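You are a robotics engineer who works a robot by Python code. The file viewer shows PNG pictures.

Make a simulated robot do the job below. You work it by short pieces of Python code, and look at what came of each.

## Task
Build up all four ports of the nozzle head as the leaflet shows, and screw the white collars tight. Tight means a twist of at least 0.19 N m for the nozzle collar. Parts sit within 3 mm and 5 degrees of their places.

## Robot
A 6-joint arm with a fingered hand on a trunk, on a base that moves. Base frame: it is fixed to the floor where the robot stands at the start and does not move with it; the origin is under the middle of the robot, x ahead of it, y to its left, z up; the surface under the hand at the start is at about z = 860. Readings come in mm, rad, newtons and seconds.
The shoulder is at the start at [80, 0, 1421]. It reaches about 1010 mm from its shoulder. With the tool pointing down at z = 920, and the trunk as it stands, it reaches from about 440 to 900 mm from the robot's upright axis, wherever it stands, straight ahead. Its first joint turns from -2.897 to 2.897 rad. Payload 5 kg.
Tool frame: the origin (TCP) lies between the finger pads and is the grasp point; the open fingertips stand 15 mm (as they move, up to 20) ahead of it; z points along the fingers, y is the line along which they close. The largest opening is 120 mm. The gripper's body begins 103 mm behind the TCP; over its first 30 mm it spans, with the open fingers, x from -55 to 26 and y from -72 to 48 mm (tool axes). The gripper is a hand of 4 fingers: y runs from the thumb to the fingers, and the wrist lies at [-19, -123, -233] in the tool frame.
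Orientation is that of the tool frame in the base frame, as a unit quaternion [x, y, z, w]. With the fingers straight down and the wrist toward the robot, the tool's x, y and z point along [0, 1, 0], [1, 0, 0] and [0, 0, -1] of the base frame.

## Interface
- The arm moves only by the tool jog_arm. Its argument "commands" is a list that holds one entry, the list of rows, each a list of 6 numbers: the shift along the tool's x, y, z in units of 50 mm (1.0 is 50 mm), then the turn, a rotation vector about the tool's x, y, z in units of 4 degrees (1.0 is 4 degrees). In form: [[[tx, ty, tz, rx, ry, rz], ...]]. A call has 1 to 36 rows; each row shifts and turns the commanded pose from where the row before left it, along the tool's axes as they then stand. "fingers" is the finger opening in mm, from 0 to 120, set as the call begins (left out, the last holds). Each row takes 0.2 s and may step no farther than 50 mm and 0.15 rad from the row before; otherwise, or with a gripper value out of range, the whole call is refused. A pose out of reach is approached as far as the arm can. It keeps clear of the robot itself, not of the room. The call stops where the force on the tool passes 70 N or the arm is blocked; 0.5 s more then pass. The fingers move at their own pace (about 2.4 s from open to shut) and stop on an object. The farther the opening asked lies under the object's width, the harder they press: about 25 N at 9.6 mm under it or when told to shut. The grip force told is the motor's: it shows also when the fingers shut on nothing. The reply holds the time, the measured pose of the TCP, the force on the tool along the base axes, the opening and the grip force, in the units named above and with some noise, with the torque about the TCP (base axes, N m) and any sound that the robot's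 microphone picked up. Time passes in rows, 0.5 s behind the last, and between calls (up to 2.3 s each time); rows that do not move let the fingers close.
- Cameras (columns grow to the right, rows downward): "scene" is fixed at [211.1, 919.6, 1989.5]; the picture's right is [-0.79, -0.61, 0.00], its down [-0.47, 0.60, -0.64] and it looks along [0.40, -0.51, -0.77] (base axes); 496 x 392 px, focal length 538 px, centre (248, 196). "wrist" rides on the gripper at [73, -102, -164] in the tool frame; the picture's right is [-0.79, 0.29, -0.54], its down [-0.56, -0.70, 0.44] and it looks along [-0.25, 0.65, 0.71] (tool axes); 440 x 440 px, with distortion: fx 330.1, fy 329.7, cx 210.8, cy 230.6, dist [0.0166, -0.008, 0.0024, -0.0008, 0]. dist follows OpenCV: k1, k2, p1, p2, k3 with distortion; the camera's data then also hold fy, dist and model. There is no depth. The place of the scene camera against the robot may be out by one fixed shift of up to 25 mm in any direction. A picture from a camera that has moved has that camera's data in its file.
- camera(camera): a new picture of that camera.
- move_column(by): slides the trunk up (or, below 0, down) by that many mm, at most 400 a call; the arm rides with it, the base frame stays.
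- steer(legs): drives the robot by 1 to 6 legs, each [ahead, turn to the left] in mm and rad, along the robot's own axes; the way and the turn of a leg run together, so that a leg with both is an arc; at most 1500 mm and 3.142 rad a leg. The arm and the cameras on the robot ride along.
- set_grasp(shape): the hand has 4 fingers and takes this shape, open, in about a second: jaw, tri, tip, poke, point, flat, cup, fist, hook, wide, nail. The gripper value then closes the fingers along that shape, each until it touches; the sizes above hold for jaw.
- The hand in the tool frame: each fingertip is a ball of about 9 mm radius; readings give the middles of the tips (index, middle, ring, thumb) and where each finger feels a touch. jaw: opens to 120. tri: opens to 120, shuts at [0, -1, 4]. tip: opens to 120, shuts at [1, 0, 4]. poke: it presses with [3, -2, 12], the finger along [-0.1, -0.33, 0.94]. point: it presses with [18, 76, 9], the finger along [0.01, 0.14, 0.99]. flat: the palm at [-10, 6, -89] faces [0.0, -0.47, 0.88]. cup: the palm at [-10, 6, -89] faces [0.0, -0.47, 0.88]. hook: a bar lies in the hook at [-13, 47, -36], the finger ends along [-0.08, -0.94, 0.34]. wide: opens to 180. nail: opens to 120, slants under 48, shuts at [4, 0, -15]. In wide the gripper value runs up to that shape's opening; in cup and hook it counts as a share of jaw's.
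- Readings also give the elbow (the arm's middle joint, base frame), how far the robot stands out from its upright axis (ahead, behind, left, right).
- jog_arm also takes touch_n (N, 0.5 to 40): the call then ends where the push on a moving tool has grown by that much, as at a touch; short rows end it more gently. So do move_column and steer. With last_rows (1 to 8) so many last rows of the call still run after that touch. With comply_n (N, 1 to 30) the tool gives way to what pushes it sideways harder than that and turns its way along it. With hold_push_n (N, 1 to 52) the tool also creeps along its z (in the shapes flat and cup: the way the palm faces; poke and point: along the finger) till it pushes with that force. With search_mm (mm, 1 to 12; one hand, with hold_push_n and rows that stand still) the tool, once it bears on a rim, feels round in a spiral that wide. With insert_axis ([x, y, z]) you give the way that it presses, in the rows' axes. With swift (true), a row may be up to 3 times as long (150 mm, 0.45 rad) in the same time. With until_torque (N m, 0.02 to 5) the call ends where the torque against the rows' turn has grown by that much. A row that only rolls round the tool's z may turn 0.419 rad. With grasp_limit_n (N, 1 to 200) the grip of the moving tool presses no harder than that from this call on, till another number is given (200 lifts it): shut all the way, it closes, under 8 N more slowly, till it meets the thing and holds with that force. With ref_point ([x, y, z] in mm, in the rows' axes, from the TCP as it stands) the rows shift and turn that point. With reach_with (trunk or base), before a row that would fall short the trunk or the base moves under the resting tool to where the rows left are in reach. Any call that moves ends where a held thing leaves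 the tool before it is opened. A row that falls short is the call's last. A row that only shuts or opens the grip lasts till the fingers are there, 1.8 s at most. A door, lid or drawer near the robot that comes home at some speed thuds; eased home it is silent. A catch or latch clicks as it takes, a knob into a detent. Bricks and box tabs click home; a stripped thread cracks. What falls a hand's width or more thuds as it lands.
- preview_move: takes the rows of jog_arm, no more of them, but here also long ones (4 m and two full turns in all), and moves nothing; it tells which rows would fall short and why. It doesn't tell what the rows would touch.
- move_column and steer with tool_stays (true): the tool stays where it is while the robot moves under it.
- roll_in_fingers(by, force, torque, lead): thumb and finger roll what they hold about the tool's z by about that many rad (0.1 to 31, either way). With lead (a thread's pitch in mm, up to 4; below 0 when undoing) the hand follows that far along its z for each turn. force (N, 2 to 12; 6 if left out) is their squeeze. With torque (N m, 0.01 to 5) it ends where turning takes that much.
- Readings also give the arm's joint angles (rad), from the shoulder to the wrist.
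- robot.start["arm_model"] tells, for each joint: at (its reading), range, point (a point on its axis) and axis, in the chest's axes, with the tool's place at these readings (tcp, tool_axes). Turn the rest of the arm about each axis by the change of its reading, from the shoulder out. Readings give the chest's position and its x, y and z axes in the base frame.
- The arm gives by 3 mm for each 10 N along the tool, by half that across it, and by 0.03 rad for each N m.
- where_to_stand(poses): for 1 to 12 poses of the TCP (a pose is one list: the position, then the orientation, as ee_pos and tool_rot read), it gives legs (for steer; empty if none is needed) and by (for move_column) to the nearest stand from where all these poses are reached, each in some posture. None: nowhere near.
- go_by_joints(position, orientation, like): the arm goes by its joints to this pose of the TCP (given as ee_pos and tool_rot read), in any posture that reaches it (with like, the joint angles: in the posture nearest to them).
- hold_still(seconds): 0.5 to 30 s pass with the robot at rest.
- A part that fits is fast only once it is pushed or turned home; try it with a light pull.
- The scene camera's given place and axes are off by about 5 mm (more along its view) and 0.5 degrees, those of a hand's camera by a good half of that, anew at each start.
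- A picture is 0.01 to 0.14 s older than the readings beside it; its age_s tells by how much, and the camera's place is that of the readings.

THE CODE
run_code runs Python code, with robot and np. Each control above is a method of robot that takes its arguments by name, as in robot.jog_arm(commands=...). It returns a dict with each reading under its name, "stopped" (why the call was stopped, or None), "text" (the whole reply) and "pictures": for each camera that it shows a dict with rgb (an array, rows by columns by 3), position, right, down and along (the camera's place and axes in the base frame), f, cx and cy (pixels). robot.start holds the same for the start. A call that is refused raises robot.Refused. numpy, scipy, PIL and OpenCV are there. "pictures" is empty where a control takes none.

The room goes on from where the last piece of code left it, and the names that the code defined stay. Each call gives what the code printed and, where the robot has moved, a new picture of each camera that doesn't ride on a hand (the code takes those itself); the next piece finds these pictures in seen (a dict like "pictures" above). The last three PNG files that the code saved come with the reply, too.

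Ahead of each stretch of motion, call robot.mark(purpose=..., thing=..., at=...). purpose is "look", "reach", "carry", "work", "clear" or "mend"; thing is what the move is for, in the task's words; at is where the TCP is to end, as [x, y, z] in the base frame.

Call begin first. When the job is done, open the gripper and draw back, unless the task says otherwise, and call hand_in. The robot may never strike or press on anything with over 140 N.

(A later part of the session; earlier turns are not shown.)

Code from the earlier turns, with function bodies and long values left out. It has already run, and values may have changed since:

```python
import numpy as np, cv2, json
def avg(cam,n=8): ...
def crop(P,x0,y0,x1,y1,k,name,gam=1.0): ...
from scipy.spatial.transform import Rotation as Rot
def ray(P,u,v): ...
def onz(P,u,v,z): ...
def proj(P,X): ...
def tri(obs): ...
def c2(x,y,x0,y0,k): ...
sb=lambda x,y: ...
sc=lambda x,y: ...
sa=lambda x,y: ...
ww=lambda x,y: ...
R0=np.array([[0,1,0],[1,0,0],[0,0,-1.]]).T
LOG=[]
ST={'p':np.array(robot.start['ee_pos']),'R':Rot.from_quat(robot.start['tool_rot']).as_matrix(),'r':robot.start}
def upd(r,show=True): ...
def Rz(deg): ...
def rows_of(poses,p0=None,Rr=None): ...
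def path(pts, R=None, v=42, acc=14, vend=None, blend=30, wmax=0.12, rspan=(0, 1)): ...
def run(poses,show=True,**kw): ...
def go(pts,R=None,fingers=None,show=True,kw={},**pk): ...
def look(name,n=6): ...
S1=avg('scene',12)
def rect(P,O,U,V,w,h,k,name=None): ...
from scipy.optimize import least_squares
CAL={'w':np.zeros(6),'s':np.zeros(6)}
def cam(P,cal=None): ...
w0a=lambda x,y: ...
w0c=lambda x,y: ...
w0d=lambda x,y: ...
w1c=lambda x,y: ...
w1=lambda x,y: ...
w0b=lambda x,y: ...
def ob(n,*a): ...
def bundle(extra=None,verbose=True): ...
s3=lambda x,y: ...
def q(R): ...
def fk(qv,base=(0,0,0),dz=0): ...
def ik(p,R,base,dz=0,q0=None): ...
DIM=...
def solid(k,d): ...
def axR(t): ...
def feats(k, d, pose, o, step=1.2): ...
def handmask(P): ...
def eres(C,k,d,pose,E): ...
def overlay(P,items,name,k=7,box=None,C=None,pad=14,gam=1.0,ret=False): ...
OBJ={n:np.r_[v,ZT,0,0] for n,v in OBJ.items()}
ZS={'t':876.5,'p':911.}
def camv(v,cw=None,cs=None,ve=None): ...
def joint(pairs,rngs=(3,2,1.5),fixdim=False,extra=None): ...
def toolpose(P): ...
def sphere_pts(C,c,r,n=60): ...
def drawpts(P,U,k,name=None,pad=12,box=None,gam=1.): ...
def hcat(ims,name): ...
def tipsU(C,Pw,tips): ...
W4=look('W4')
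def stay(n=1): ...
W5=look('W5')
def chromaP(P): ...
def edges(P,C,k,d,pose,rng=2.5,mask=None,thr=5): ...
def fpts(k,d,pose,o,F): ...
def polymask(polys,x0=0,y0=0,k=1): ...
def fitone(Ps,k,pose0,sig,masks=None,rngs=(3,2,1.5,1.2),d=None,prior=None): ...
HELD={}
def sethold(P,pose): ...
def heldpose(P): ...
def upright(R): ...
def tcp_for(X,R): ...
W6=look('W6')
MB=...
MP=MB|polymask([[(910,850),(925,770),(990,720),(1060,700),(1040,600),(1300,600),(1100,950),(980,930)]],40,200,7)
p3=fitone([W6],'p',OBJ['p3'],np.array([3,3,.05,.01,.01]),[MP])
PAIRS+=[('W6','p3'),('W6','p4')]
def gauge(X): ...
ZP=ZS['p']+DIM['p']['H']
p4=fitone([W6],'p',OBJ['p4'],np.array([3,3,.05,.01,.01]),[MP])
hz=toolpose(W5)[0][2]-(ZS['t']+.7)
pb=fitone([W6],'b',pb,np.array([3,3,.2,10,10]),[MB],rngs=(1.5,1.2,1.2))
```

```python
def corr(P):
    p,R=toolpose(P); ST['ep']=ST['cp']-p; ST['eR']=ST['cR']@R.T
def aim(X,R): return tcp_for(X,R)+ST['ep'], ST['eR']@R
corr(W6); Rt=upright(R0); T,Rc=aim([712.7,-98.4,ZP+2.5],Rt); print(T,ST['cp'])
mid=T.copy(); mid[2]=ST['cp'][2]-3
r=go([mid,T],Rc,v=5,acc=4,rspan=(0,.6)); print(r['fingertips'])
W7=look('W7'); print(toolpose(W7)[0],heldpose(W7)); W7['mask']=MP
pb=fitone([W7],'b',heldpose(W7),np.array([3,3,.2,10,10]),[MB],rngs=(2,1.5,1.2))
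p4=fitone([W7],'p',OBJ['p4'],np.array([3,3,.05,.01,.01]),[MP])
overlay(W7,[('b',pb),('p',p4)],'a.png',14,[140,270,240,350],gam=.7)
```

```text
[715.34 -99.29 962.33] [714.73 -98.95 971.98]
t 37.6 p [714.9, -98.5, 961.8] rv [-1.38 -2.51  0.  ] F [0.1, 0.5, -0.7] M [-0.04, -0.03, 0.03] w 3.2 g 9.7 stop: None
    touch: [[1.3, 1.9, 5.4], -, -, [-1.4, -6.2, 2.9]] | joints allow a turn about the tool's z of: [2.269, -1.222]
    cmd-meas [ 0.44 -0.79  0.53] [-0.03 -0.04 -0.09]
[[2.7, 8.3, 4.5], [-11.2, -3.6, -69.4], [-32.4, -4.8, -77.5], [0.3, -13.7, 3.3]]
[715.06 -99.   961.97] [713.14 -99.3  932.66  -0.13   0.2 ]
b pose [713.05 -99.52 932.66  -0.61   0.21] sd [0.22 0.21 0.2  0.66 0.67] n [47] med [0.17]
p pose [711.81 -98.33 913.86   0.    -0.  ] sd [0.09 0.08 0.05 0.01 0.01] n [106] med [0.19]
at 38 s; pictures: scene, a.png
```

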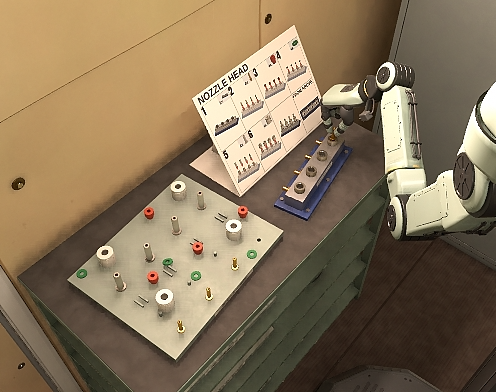

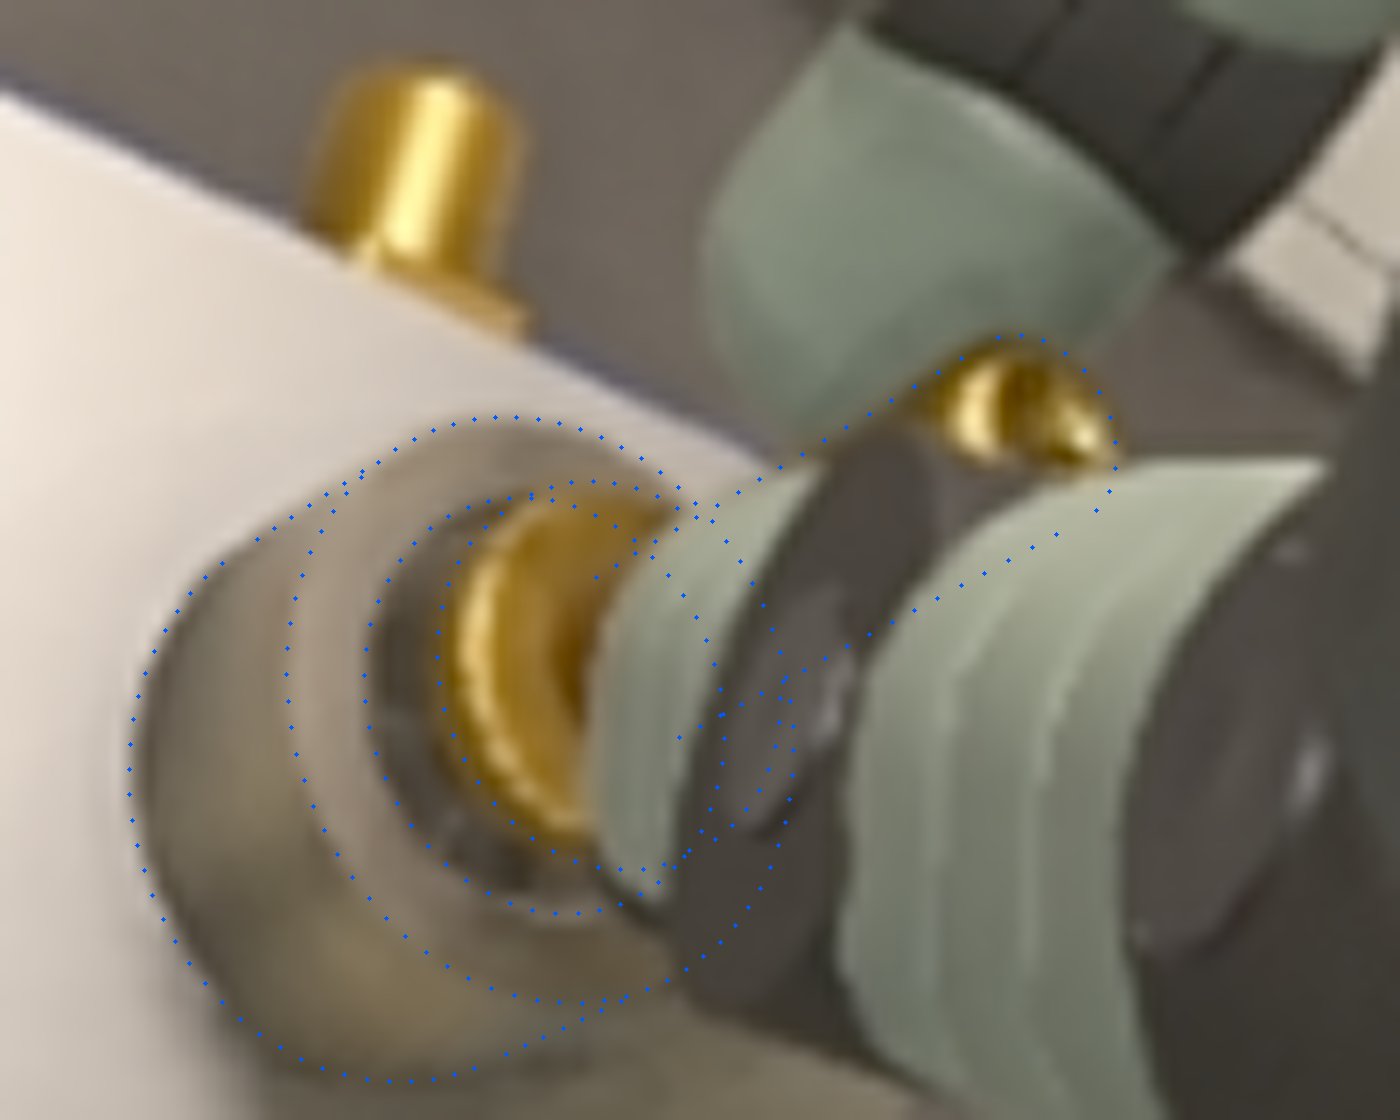

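```python
def sync():
    ST['cp']=ST['p'].copy(); ST['cR']=ST['R'].copy()
d=np.r_[p4[:2]-pb[:2],0]; p=ST['cp']+d
poses=[(p+[0,0,-z],ST['cR']) for z in [0,1,2.5,4.5,7,9.5,12,14.5,16.5,18,19]]
r=run(poses,touch_n=2); print(r['fingertips'])
W8=look('W8'); print(toolpose(W8)[0],heldpose(W8))
overlay(W8,[('b',heldpose(W8)),('p',OBJ['p4'])],'a.png',14,[140,260,250,350],gam=.7)
```

```text
t 40.2 p [713.7, -98.1, 943.2] rv [-1.3  -2.59  0.  ] F [0.6, 0.2, 1.9] M [-0.02, 0.04, -0.01] w 3.4 g 9.8 stop: None
    touch: [[0.7, 2.1, 4.3], -, -, [-0.9, -5.9, 2.7]] | joints allow a turn about the tool's z of: [2.443, -1.92]
    cmd-meas [0.4  0.   0.13] [-0.12  0.04 -0.09]
[[2.7, 8.3, 4.5], [-11.2, -3.6, -69.4], [-32.4, -4.8, -77.5], [0.3, -13.7, 3.3]]
[713.7  -97.26 944.89] [711.81 -97.51 915.58  -0.02   0.16]
at 40 s; pictures: scene, a.png
```

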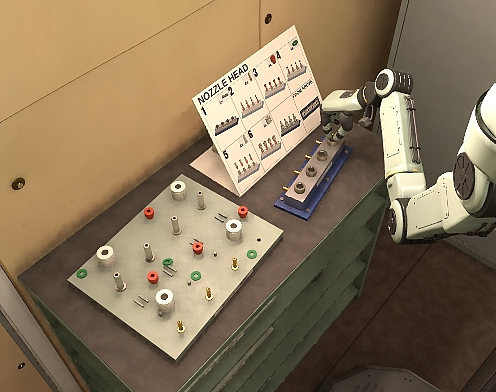

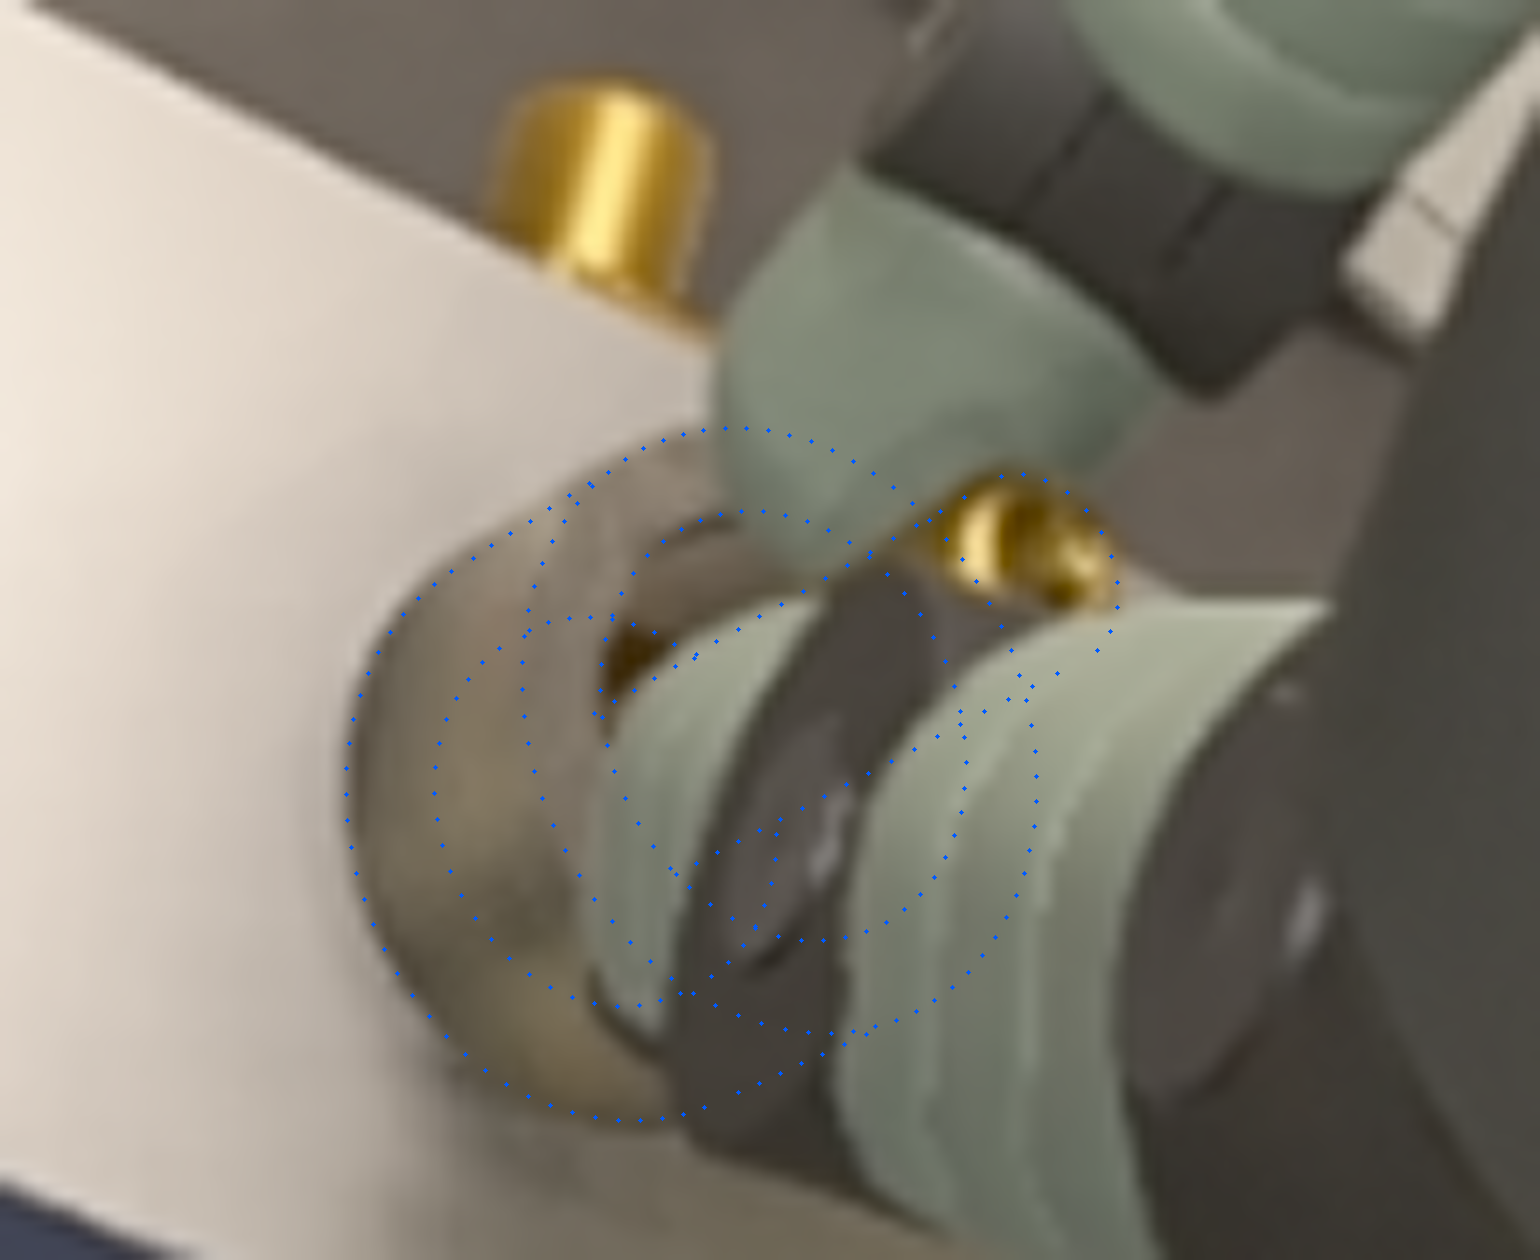

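```python
def path_from(p,R,*a,**k):
    o=ST['cp'],ST['cR']; ST['cp'],ST['cR']=np.array(p,float),R
    try: return path(*a,**k)
    finally: ST['cp'],ST['cR']=o
def toolrel(P,X):
    p,R=toolpose(P); return R.T@(np.array(X)-p)
robot.mark(purpose='clear',thing='brass stem 1 in port 4',at=(ST['cp']+[0,0,45]).tolist())
r=run(stay(1),fingers=24)
G=np.r_[OBJ['b2'][:2]+[2.3,-.2],912.3]
robot.mark(purpose='reach',thing='brass stem 2',at=G.tolist())
p=ST['cp'].copy()
r=go([p+[0,0,55],G+[0,0,80],G],R0,blend=40,acc=10,rspan=(.1,.8))
W9=look('W9'); S9=avg('scene',8)
b=fitone([W9],'b',OBJ['b2'],np.array([3,3,.05,.01,.01])); print(toolpose(W9)[0],'in tool',toolrel(W9,b[:3]+[0,0,26]))
OBJ['B4']=np.r_[OBJ['p4'][:2],914.6,0,0]
hcat([overlay(W9,[('b',b)],None,8,[150,240,260,380],ret=True),overlay(S9,[('b',OBJ['B4'])],None,20,ret=True)],'a.png')
```

```text
t 41.9 p [713.6, -98.1, 943.2] rv [-1.38 -2.51  0.  ] F [-0.9, 0.3, -1.4] M [0.02, -0.04, -0.02] w 23.9 g 0.0 stop: None
    mean force: [0.03, 0.0, 0.18] | joints allow a turn about the tool's z of: [2.443, -1.92]
    cmd-meas [0.5  0.   0.13] [-0.03 -0.04 -0.09]
t 46.0 p [686.2, 378.7, 912.1] rv [-0.08  0.08  0.24] F [-0.5, -0.2, -0.7] M [0.01, 0.01, -0.02] w 23.7 g 0.0 stop: None
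    joints allow a turn about the tool's z of: [1.047, -1.571]
    cmd-meas [-0.02  0.05  0.2 ] [ 0.08 -0.08 -0.24]
b pose [683.29 377.98 881.94  -0.    -0.  ] sd [0.15 0.13 0.05 0.01 0.01] n [49] med [0.2]
[686.09 379.19 912.41] in tool [-1.19 -2.79  4.47]
at 46 s; pictures: scene, a.png
```

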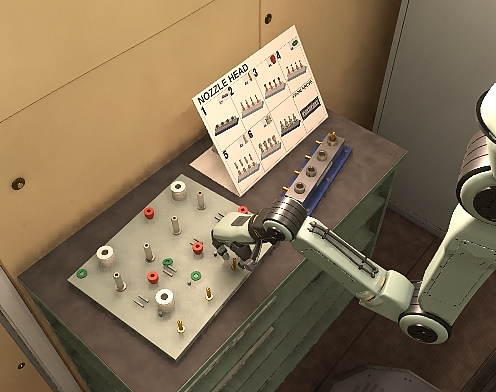

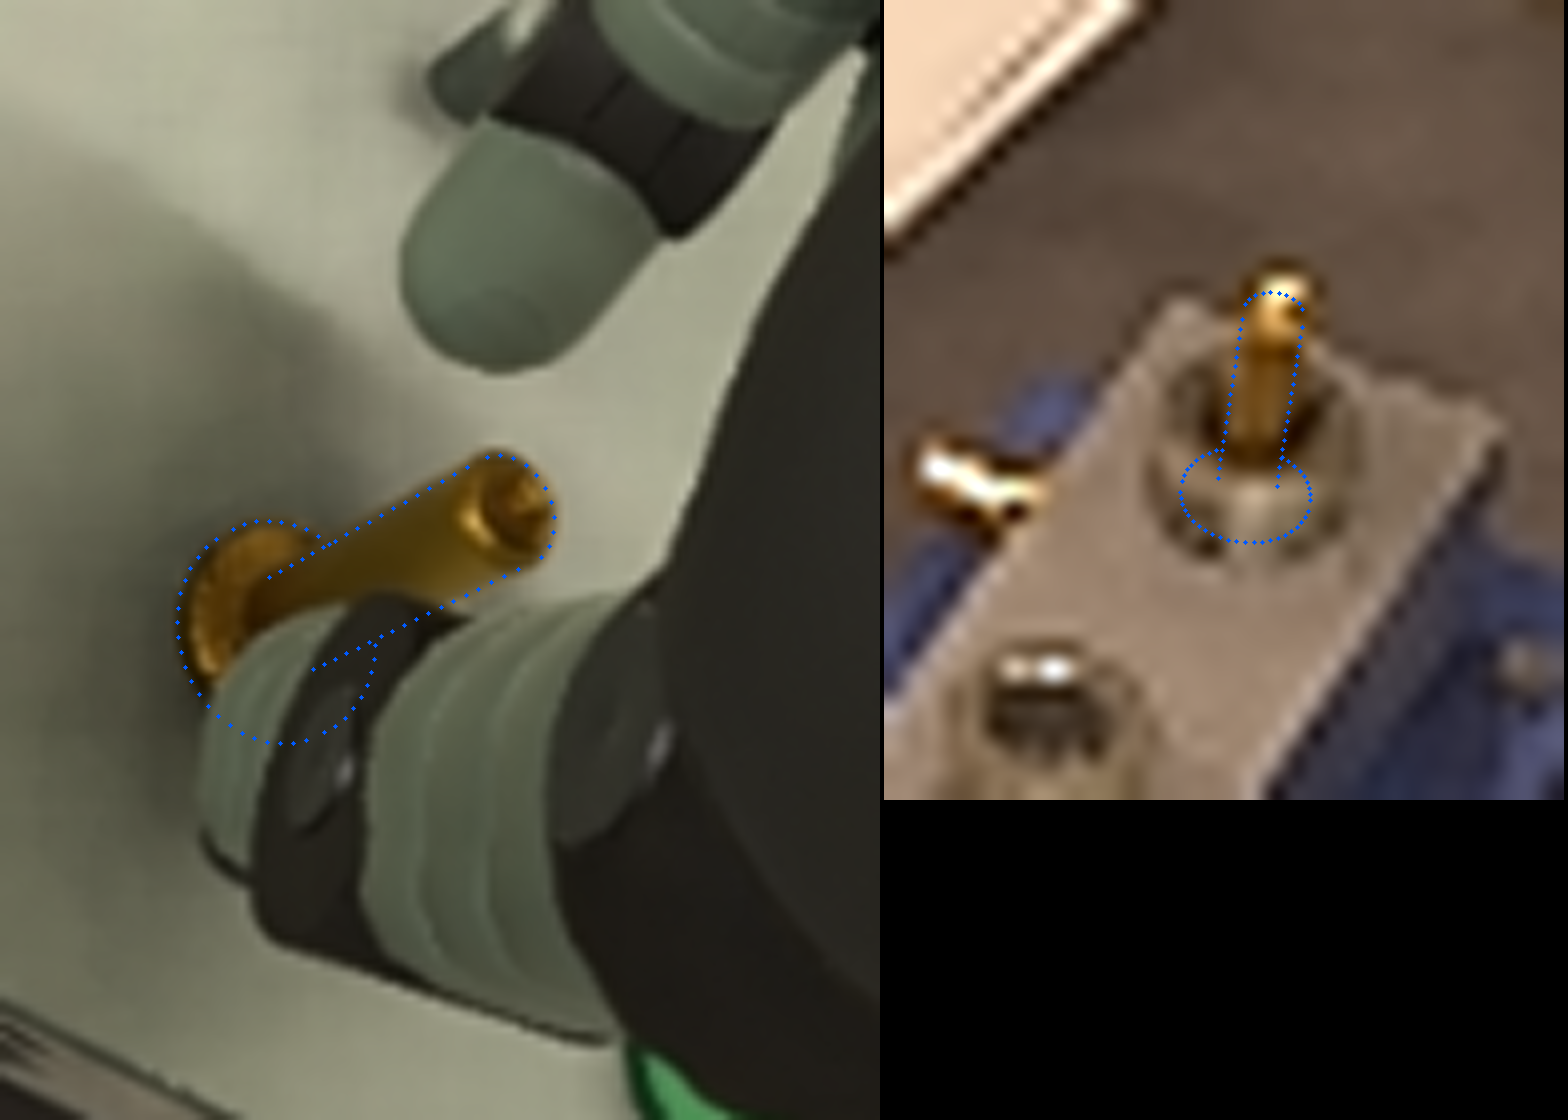

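```python
def centre_close(rel,want,lim,f=0):
    d=ST['cR']@np.r_[rel[:2]-np.array(want),0]
    return run([(ST['cp']+d,ST['cR'])]*2,fingers=f,grasp_limit_n=lim)
def lift_carry(T,Rc,h,hT,first=(3,9,18),**k):
    p=ST['cp'].copy(); poses=[(p+[0,0,z],ST['cR']) for z in first]
    kk=dict(blend=45,acc=10,rspan=(.1,.8)); kk.update(k)
    poses+=path_from(p+[0,0,first[-1]],ST['cR'],[np.r_[p[:2],h],T+[0,0,hT],T],Rc,**kk)
    return poses
r=centre_close(toolrel(W9,b[:3]+[0,0,26]),[.3,-2.3],10)
W10=look('W10'); pb=fitone([W10],'b',b+[0,0,.2,0,0],np.array([2,2,.3,10,10]),[MB]); sethold(W10,pb)
hz=HELD['p'][2]
HELD['p']=np.array([.4,-3.2,hz]); HELD['a']=np.array([-.015,.04,-1]); HELD['a']/=np.linalg.norm(HELD['a'])
Rt=upright(R0); T=tcp_for([*OBJ['p3'][:2],ZP+3.5],Rt)
robot.mark(purpose='carry',thing='brass stem 2 to port 3',at=(T-[0,0,19]).tolist())
r=run(lift_carry(T,Rt,995,38))
W11=look('W11'); W11['mask']=MP
pb=fitone([W11],'b',heldpose(W11),np.array([3,3,.2,10,10]),[MB],rngs=(3,2,1.5,1.2))
pp=fitone([W11],'p',OBJ['p3'],np.array([3,3,.05,.01,.01]),[MP])
hcat([overlay(W11,[('b',pb),('p',pp),('b',OBJ['B4'])],None,9,[140,260,270,390],gam=.7,ret=True),overlay(W10,[('b',b)],None,7,[160,270,240,350],ret=True)],'a.png')
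```

```text
t 46.9 p [685.4, 378.6, 911.9] rv [-0.16  0.    0.24] F [0.5, -0.2, 0.9] M [0.02, -0.02, 0.01] w 6.9 g 0.0 stop: None
    touch: [[0.1, 5.3, 3.5], -, -, [-0.8, -3.2, 5.3]] | joints allow a turn about the tool's z of: [1.047, -1.571]
    cmd-meas [ 0.29 -1.34  0.4 ] [ 0.16 -0.   -0.24]
b pose [683.69 376.44 882.14  -3.61   0.48] sd [0.26 0.2  0.3  0.59 0.72] n [35] med [0.16]
held [-1.15 -1.38 30.08] axis deg [3.53 0.32]
t 51.1 p [706.0, -31.1, 963.0] rv [-0.81 -2.27 -0.16] F [-0.8, -0.5, 1.2] M [0.05, 0.02, 0.04] w 0.2 g 10.2 stop: None
    joints allow a turn about the tool's z of: [2.094, -0.873]
    cmd-meas [-0.77  0.08  0.65] [-0.05 -0.02  0.16]
b pose [701.48 -29.97 932.27  -2.96  -0.46] sd [0.41 0.32 0.2  2.94 4.75] n [25] med [0.32]
p pose [702.79 -30.95 913.86   0.    -0.  ] sd [0.1  0.09 0.05 0.01 0.01] n [101] med [0.21]
at 51 s; pictures: scene, a.png
```

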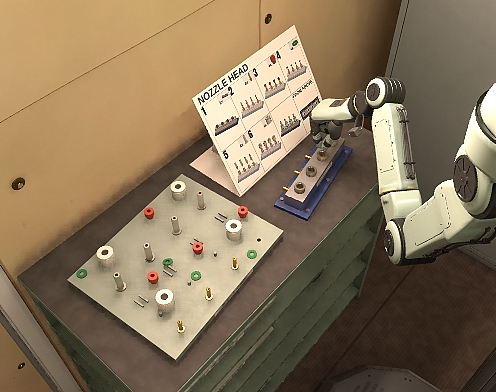

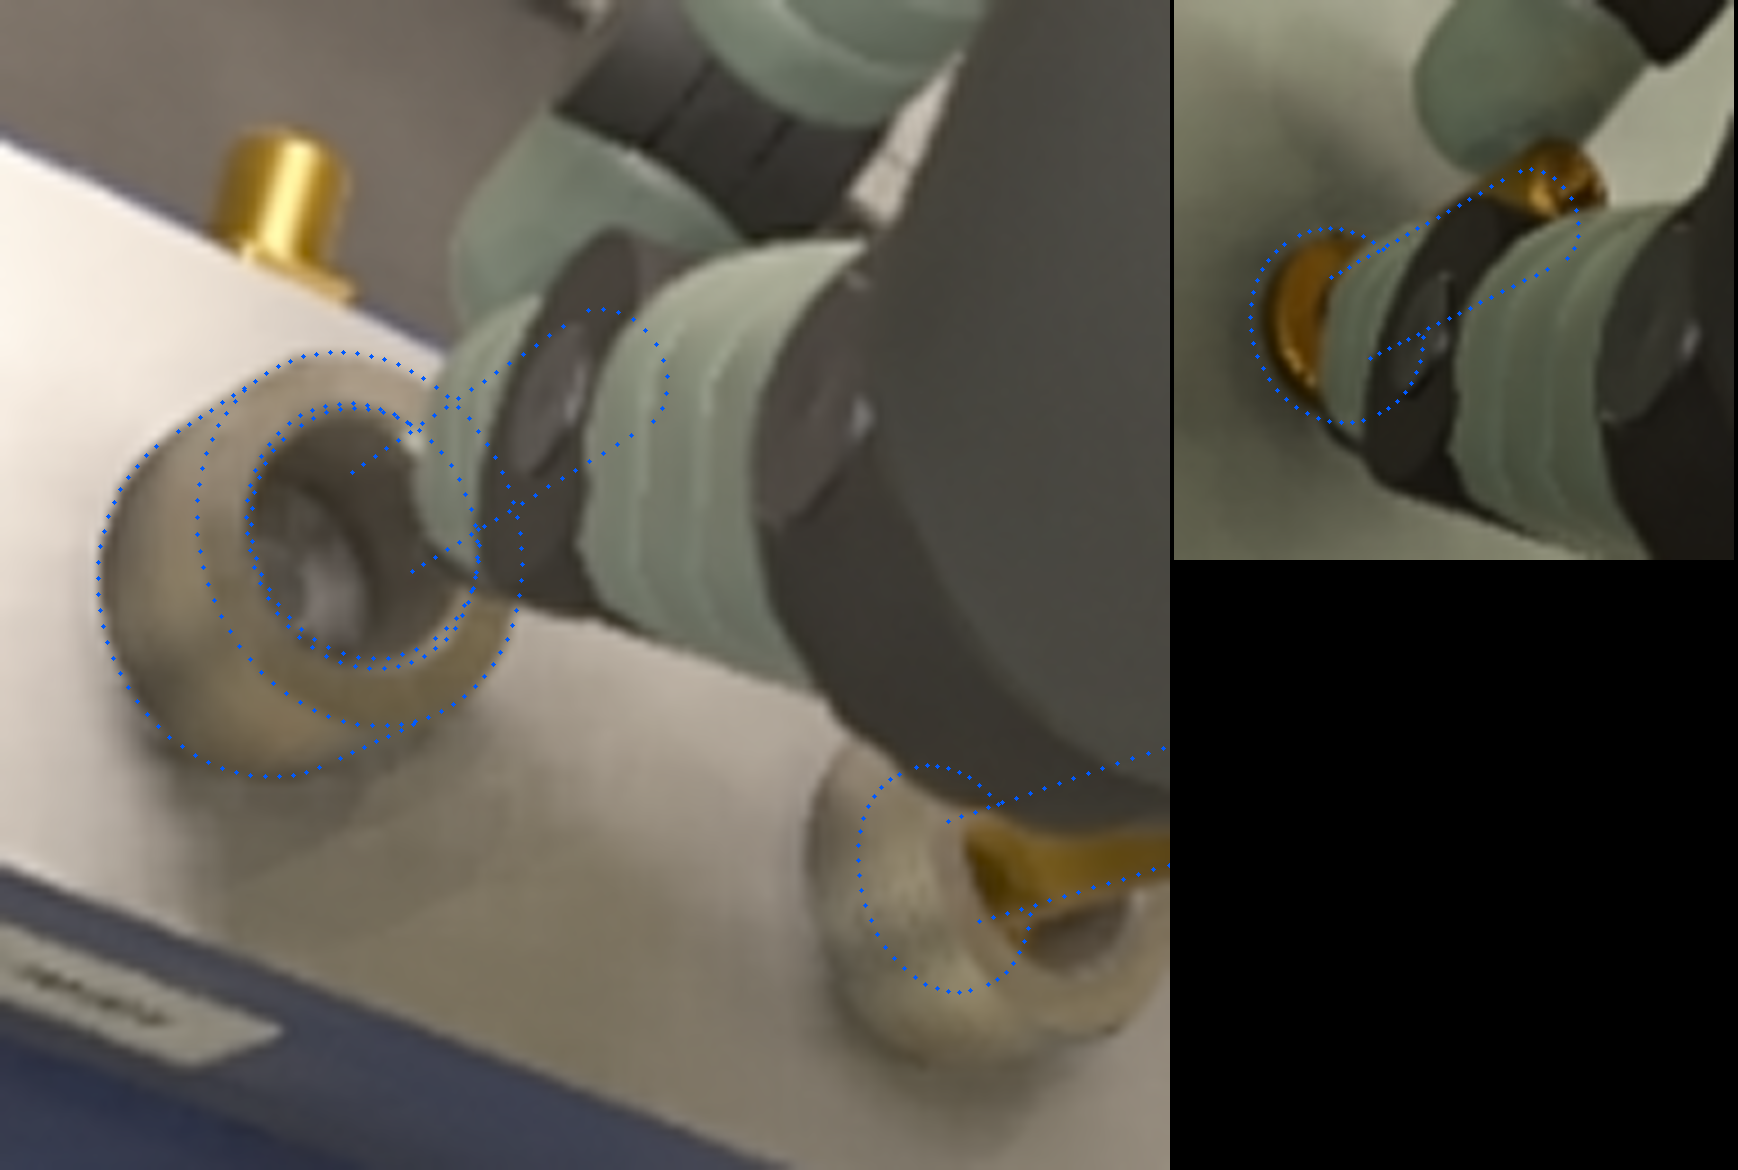

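```python
S11=avg('scene',12)
hcat([overlay(S11,[('b',OBJ['b2'])],None,18,ret=True),overlay(S1,[('b',OBJ['b2'])],None,18,ret=True)],'a.png')
crop(S11,60,165,290,365,5,'b.png')
overlay(W11,[('b',OBJ['B4']),('p',OBJ['p4'])],'c.png',10,gam=.7)
```

```text
at 51 s; pictures: a.png, b.png, c.png
```

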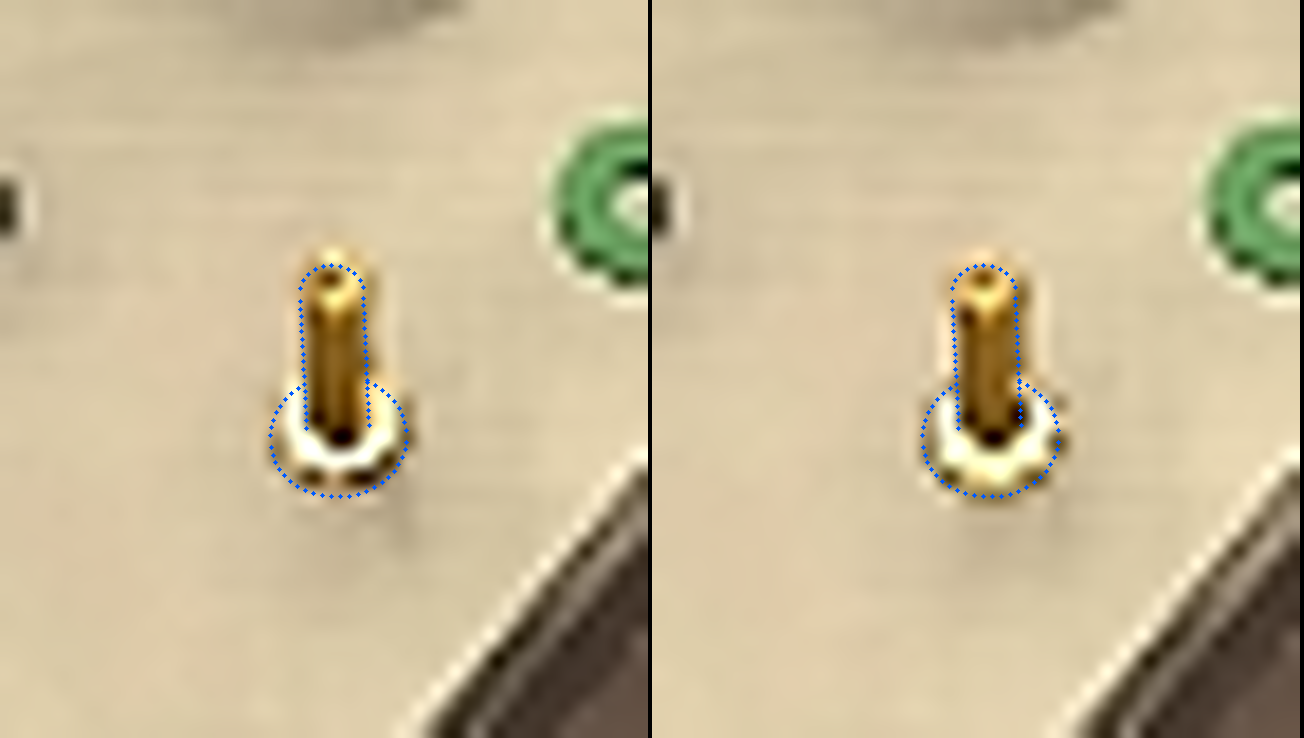

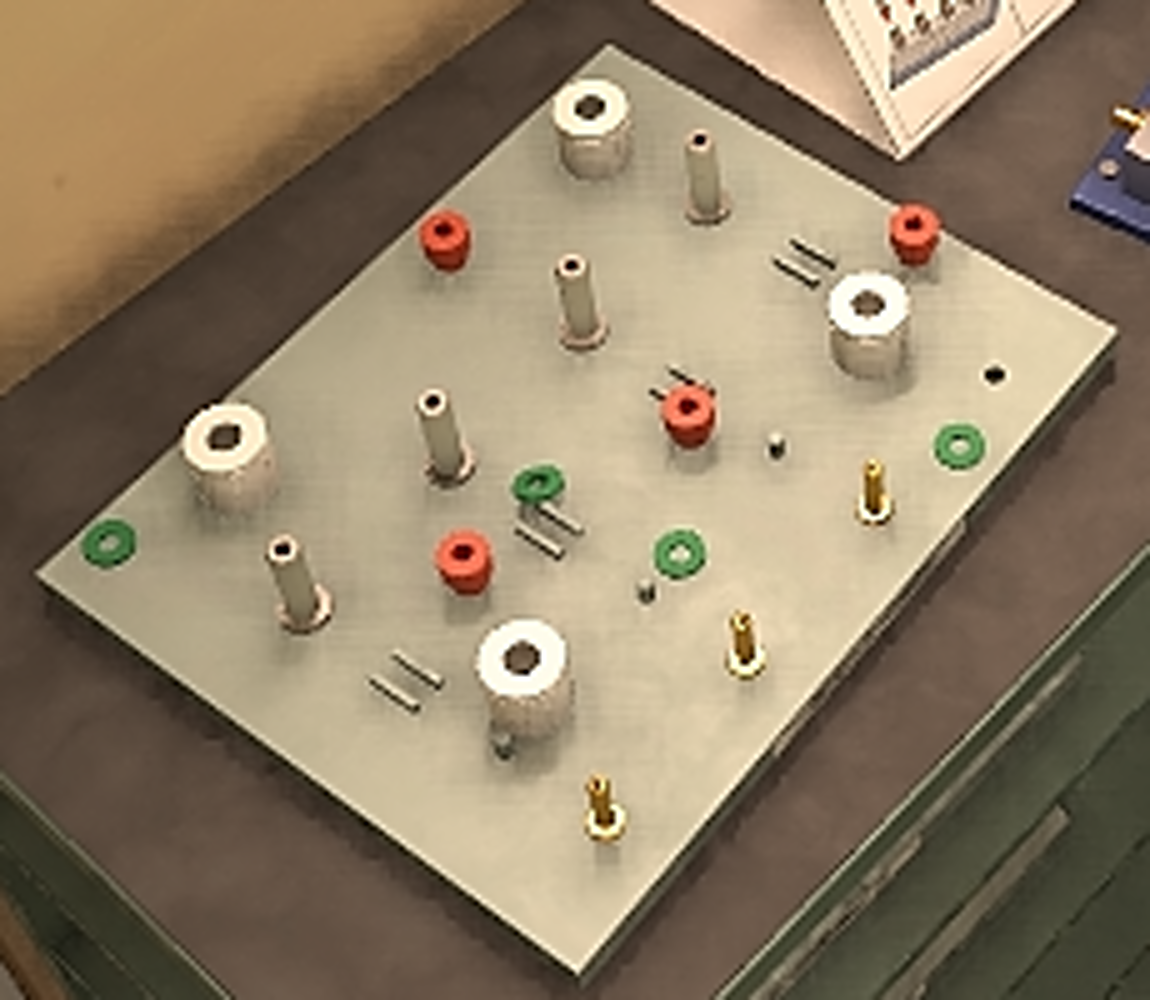

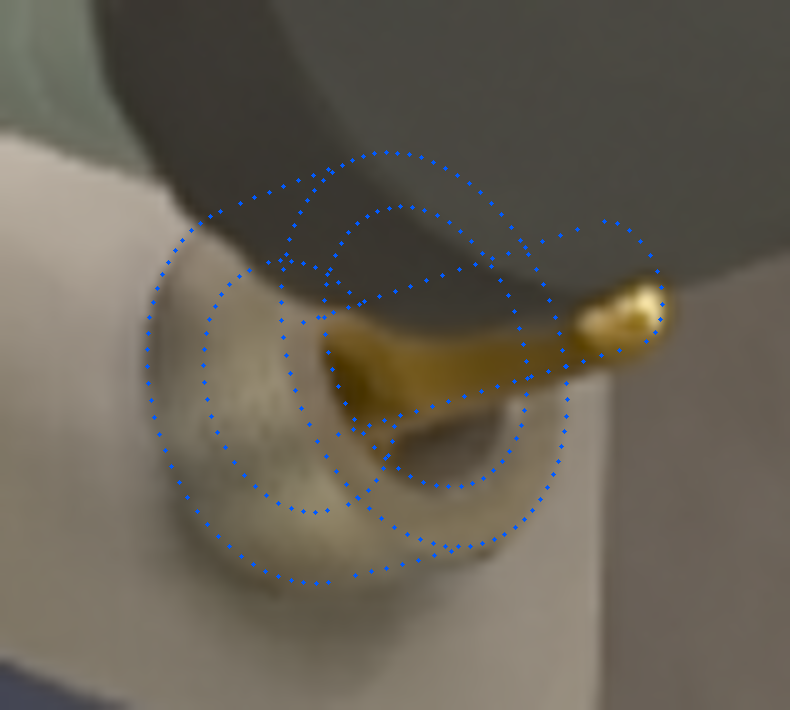

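```python
def selfloc(P,names,rngs=(3,2,1.5),sig=(2,2,2,.3,.3,.3),mask=None):
    # true hand pose from known fixed parts; returns camera-frame correction
    e=np.zeros(6)
    for rng in rngs:
        C=cam(P,{'w':CAL['w']+e}); Es=[(n,edges(P,C,n[0].lower(),DIM[n[0].lower()],OBJ[n],rng,mask)) for n in names]; Es=[x for x in Es if len(x[1][0])>5]
        def f(x):
            C=cam(P,{'w':CAL['w']+x}); return np.r_[np.concatenate([eres(C,n[0].lower(),DIM[n[0].lower()],OBJ[n],E) for n,E in Es])/.7,x/sig]
        e=least_squares(f,e,loss='cauchy',f_scale=rng*.35).x
    C=cam(P,{'w':CAL['w']+e}); C0=cam(P); p,R=toolpose(P)
    M0=np.c_[C0['right'],C0['down'],C0['along']]; M1=np.c_[C['right'],C['down'],C['along']]; dR=M1@M0.T
    p1=C['position']+dR@(p-C0['position']); print('reported',p,'true-reported',p1-p,'rot',np.degrees(Rot.from_matrix(dR).as_rotvec()),[(n,len(E[0])) for n,E in Es])
    return e
for P in (W9,W10): selfloc(P,['r2','r3','g2','c2','n2','n3','r4','c4','n1'])
for P in (W4,W5): selfloc(P,['r2','g1','c1','n2','n1','c3'])
for l in LOG: print(l['clock'],l['ee_pos'],l['joint angles'],l['chest position'])
```

```text
reported [686.09 379.19 912.41] true-reported [ 0.4   0.18 -0.37] rot [ 0.01  0.05 -0.03] [('r2', 154), ('r3', 157), ('g2', 88), ('c2', 114), ('n2', 137), ('n3', 142), ('r4', 160), ('c4', 66)]
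reported [685.15 377.64 912.21] true-reported [ 1.07  0.86 -0.46] rot [-0.02 -0.06  0.09] [('r2', 153), ('r3', 157), ('g2', 88), ('c2', 114), ('n2', 138), ('n3', 141), ('r4', 160), ('c4', 61)]
reported [687.13 277.26 911.65] true-reported [-0.25 -0.    0.14] rot [-0.03  0.02 -0.06] [('r2', 152), ('g1', 88), ('c1', 216), ('n2', 136), ('n1', 136), ('c3', 224)]
reported [687.09 277.42 911.7 ] true-reported [-0.27 -0.04  0.1 ] rot [-0.04  0.02 -0.07] [('r2', 152), ('g1', 88), ('c1', 215), ('n2', 137), ('n1', 134), ('c3', 221)]
0.9 [696.1, 160.1, 1125.6] [-0.279, 0.634, 0.0, 1.841, -0.173, -1.843, 0.178] [-0.9, 0.0, 1420.9]
3.2 [696.6, -75.1, 1061.7] [0.19, 0.508, 0.0, 1.834, 0.117, -1.703, -0.138] [-0.8, -0.3, 1420.9]
6.0 [686.8, 278.5, 985.3] [-0.492, 0.515, 0.0, 1.569, -0.29, -1.501, 0.424] [-0.8, 0.2, 1420.9]
30.1 [687.3, 287.7, 985.6] [0.082, 0.012, 0.0, 2.316, 0.052, -1.689, -0.059] [168.6, 286.6, 1420.5]
31.7 [687.2, 277.6, 912.6] [0.11, -0.094, 0.0, 2.178, 0.059, -1.438, -0.082] [168.9, 286.5, 1420.5]
33.0 [687.2, 277.7, 912.6] [0.11, -0.094, 0.0, 2.178, 0.059, -1.438, -0.082] [168.8, 286.5, 1420.5]
36.7 [713.2, -99.7, 969.8] [0.862, 0.487, 0.0, 1.597, 0.422, -1.665, -0.717] [168.7, 286.7, 1420.5]
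37.6 [714.9, -98.5, 961.8] [0.892, 0.421, 0.0, 1.639, 0.497, -1.56, -0.761] [169.1, 286.3, 1420.5]
40.2 [713.7, -98.1, 943.2] [0.894, 0.403, 0.0, 1.609, 0.497, -1.518, -0.784] [168.8, 286.4, 1420.5]
41.9 [713.6, -98.1, 943.2] [0.892, 0.403, 0.0, 1.609, 0.497, -1.518, -0.784] [168.7, 286.4, 1420.5]
46.0 [686.2, 378.7, 912.1] [-0.211, -0.075, 0.0, 2.161, -0.134, -1.456, 0.194] [168.7, 286.5, 1420.5]
46.9 [685.4, 378.6, 911.9] [-0.208, -0.077, 0.0, 2.162, -0.133, -1.454, 0.192] [168.7, 286.6, 1420.5]
51.1 [706.0, -31.1, 963.0] [0.817, 0.298, 0.0, 1.834, 0.464, -1.602, -0.663] [168.8, 286.3, 1420.5]
at 51 s; pictures: none, as the robot has not moved
```

```python
OBJ['b2'][:2]=[684.3,377.8]
G=np.r_[OBJ['b2'][:2]+[1.5,-.3],912.3]
robot.mark(purpose='mend',thing='brass stem 2',at=G.tolist())
p=ST['cp'].copy()
r=go([p+[0,20,30],G+[0,0,80],G],R0,fingers=24,blend=40,acc=10,rspan=(.1,.8))
W=look('W12')
b=fitone([W],'b',OBJ['b2'],np.array([3,3,.05,.01,.01])); rel=toolrel(W,b[:3]+[0,0,26]); print(toolpose(W)[0],'in tool',rel)
def centre_close(rel,want,lim,tol=.9,f=0):
    e=rel[:2]-np.array(want)
    if abs(e[0])>tol or abs(e[1])>1.7*tol:
        d=ST['cR']@np.r_[e,0]; run([(ST['cp']+d,ST['cR'])])
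    r=run(stay(1),fingers=f,grasp_limit_n=lim)
    return r
assert np.linalg.norm(rel[:2]-[.3,-1.5])<3
r=centre_close(rel,[.3,-1.5],10)
W=look('W13'); pb=fitone([W],'b',b+[0,0,.2,0,0],np.array([2,2,.3,10,10]),[MB]); sethold(W,pb)
overlay(W,[('b',pb)],'a.png',10,[160,270,240,350],gam=.7)
```

```text
t 54.8 p [685.5, 377.3, 912.0] rv [0.24 0.08 0.08] F [0.2, 0.9, -0.5] M [0.0, 0.01, 0.0] w 25.2 g 0.0 stop: None
    joints allow a turn about the tool's z of: [1.047, -1.571]
    cmd-meas [0.3 0.2 0.3] [-0.24 -0.08 -0.08]
b pose [685.   376.58 881.94  -0.     0.  ] sd [0.15 0.13 0.05 0.01 0.01] n [53] med [0.21]
[685.38 377.38 912.85] in tool [-0.8  -0.38  4.91]
t 55.2 p [686.3, 376.4, 911.6] rv [0.16 0.   0.08] F [0.5, -0.4, 0.2] M [0.01, 0.01, 0.01] w 25.2 g 0.1 stop: None
    joints allow a turn about the tool's z of: [1.047, -1.571]
    cmd-meas [0.62 0.   0.7 ] [-0.16  0.   -0.08]
t 56.9 p [686.2, 376.4, 911.5] rv [0.16 0.   0.08] F [-0.7, -0.2, 0.0] M [0.0, 0.03, 0.04] w 5.7 g 10.0 stop: None
    mean force: [-0.04, -0.13, 0.18] | touch: [[0.9, 3.5, 3.9], -, -, [-1.4, -5.7, 3.4]] | joints allow a turn about the tool's z of: [1.047, -1.571]
    cmd-meas [0.72 0.   0.8 ] [-0.16  0.   -0.08]
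b pose [683.25 376.41 882.11  -0.8    4.06] sd [0.23 0.2  0.3  0.58 0.55] n [50] med [0.19]
held [ 0.05 -2.58 29.77] axis deg [0.69 4.04]
at 57 s; pictures: scene, a.png
```

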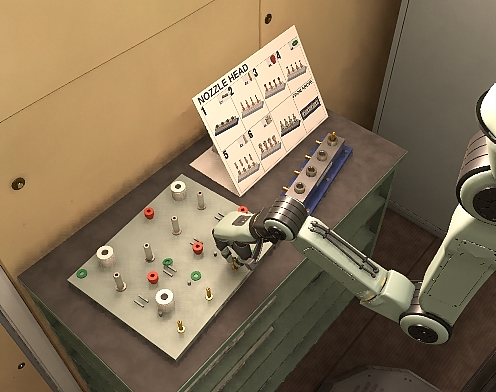

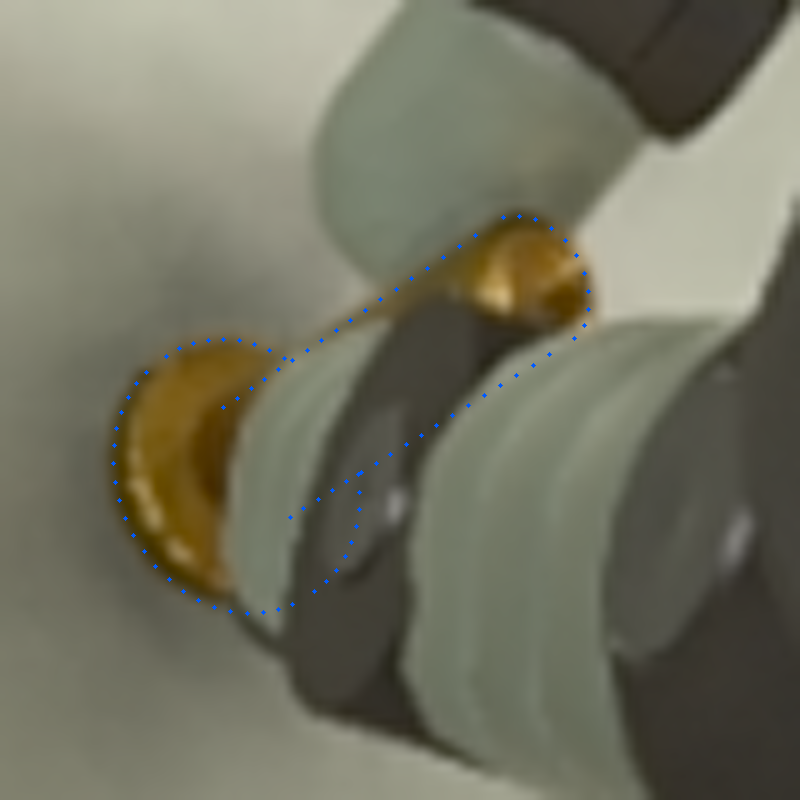

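```python
def unit(a): return np.array(a,float)/np.linalg.norm(a)
def brass_carry(i,name):
    global pb,pp,W
    assert ST['r']['gripper_force']>7 and ST['r']['width']>2
    HELD['a']=unit([0,.05,-1])
    Rt=upright(R0); T=tcp_for([*OBJ['p%d'%i][:2],ZP+3.5],Rt)
    robot.mark(purpose='carry',thing='%s to port %d'%(name,i),at=(T-[0,0,19]).tolist())
    r=run(lift_carry(T,Rt,995,38))
    W=look('Wb%d'%i); W['mask']=MP
    pb=fitone([W],'b',heldpose(W),np.array([3,3,.2,10,10]),[MB],rngs=(3,2,1.5,1.2))
    pp=fitone([W],'p',OBJ['p%d'%i],np.array([3,3,.05,.01,.01]),[MP])
    overlay(W,[('b',pb),('p',pp)],'a.png',12,[140,265,245,355],gam=.7)
brass_carry(3,'brass stem 2')
```

```text
t 61.2 p [703.8, -32.1, 964.9] rv [ 0.08 -3.    0.16] F [-1.0, 0.4, 0.2] M [-0.06, 0.02, -0.05] w 3.3 g 10.5 stop: None
    touch: [[1.3, 2.9, 5.0], -, -, [-1.1, -4.7, 4.5]] | joints allow a turn about the tool's z of: [2.094, -0.873]
    cmd-meas [ 0.53  0.98 -1.57] [-0.08  0.14 -0.16]
b pose [703.66 -31.42 934.86  -2.95  -1.81] sd [0.26 0.22 0.2  0.65 0.74] n [46] med [0.4]
p pose [704.14 -31.09 913.86   0.    -0.  ] sd [0.1  0.09 0.05 0.01 0.01] n [103] med [0.29]
at 61 s; pictures: scene, a.png
```

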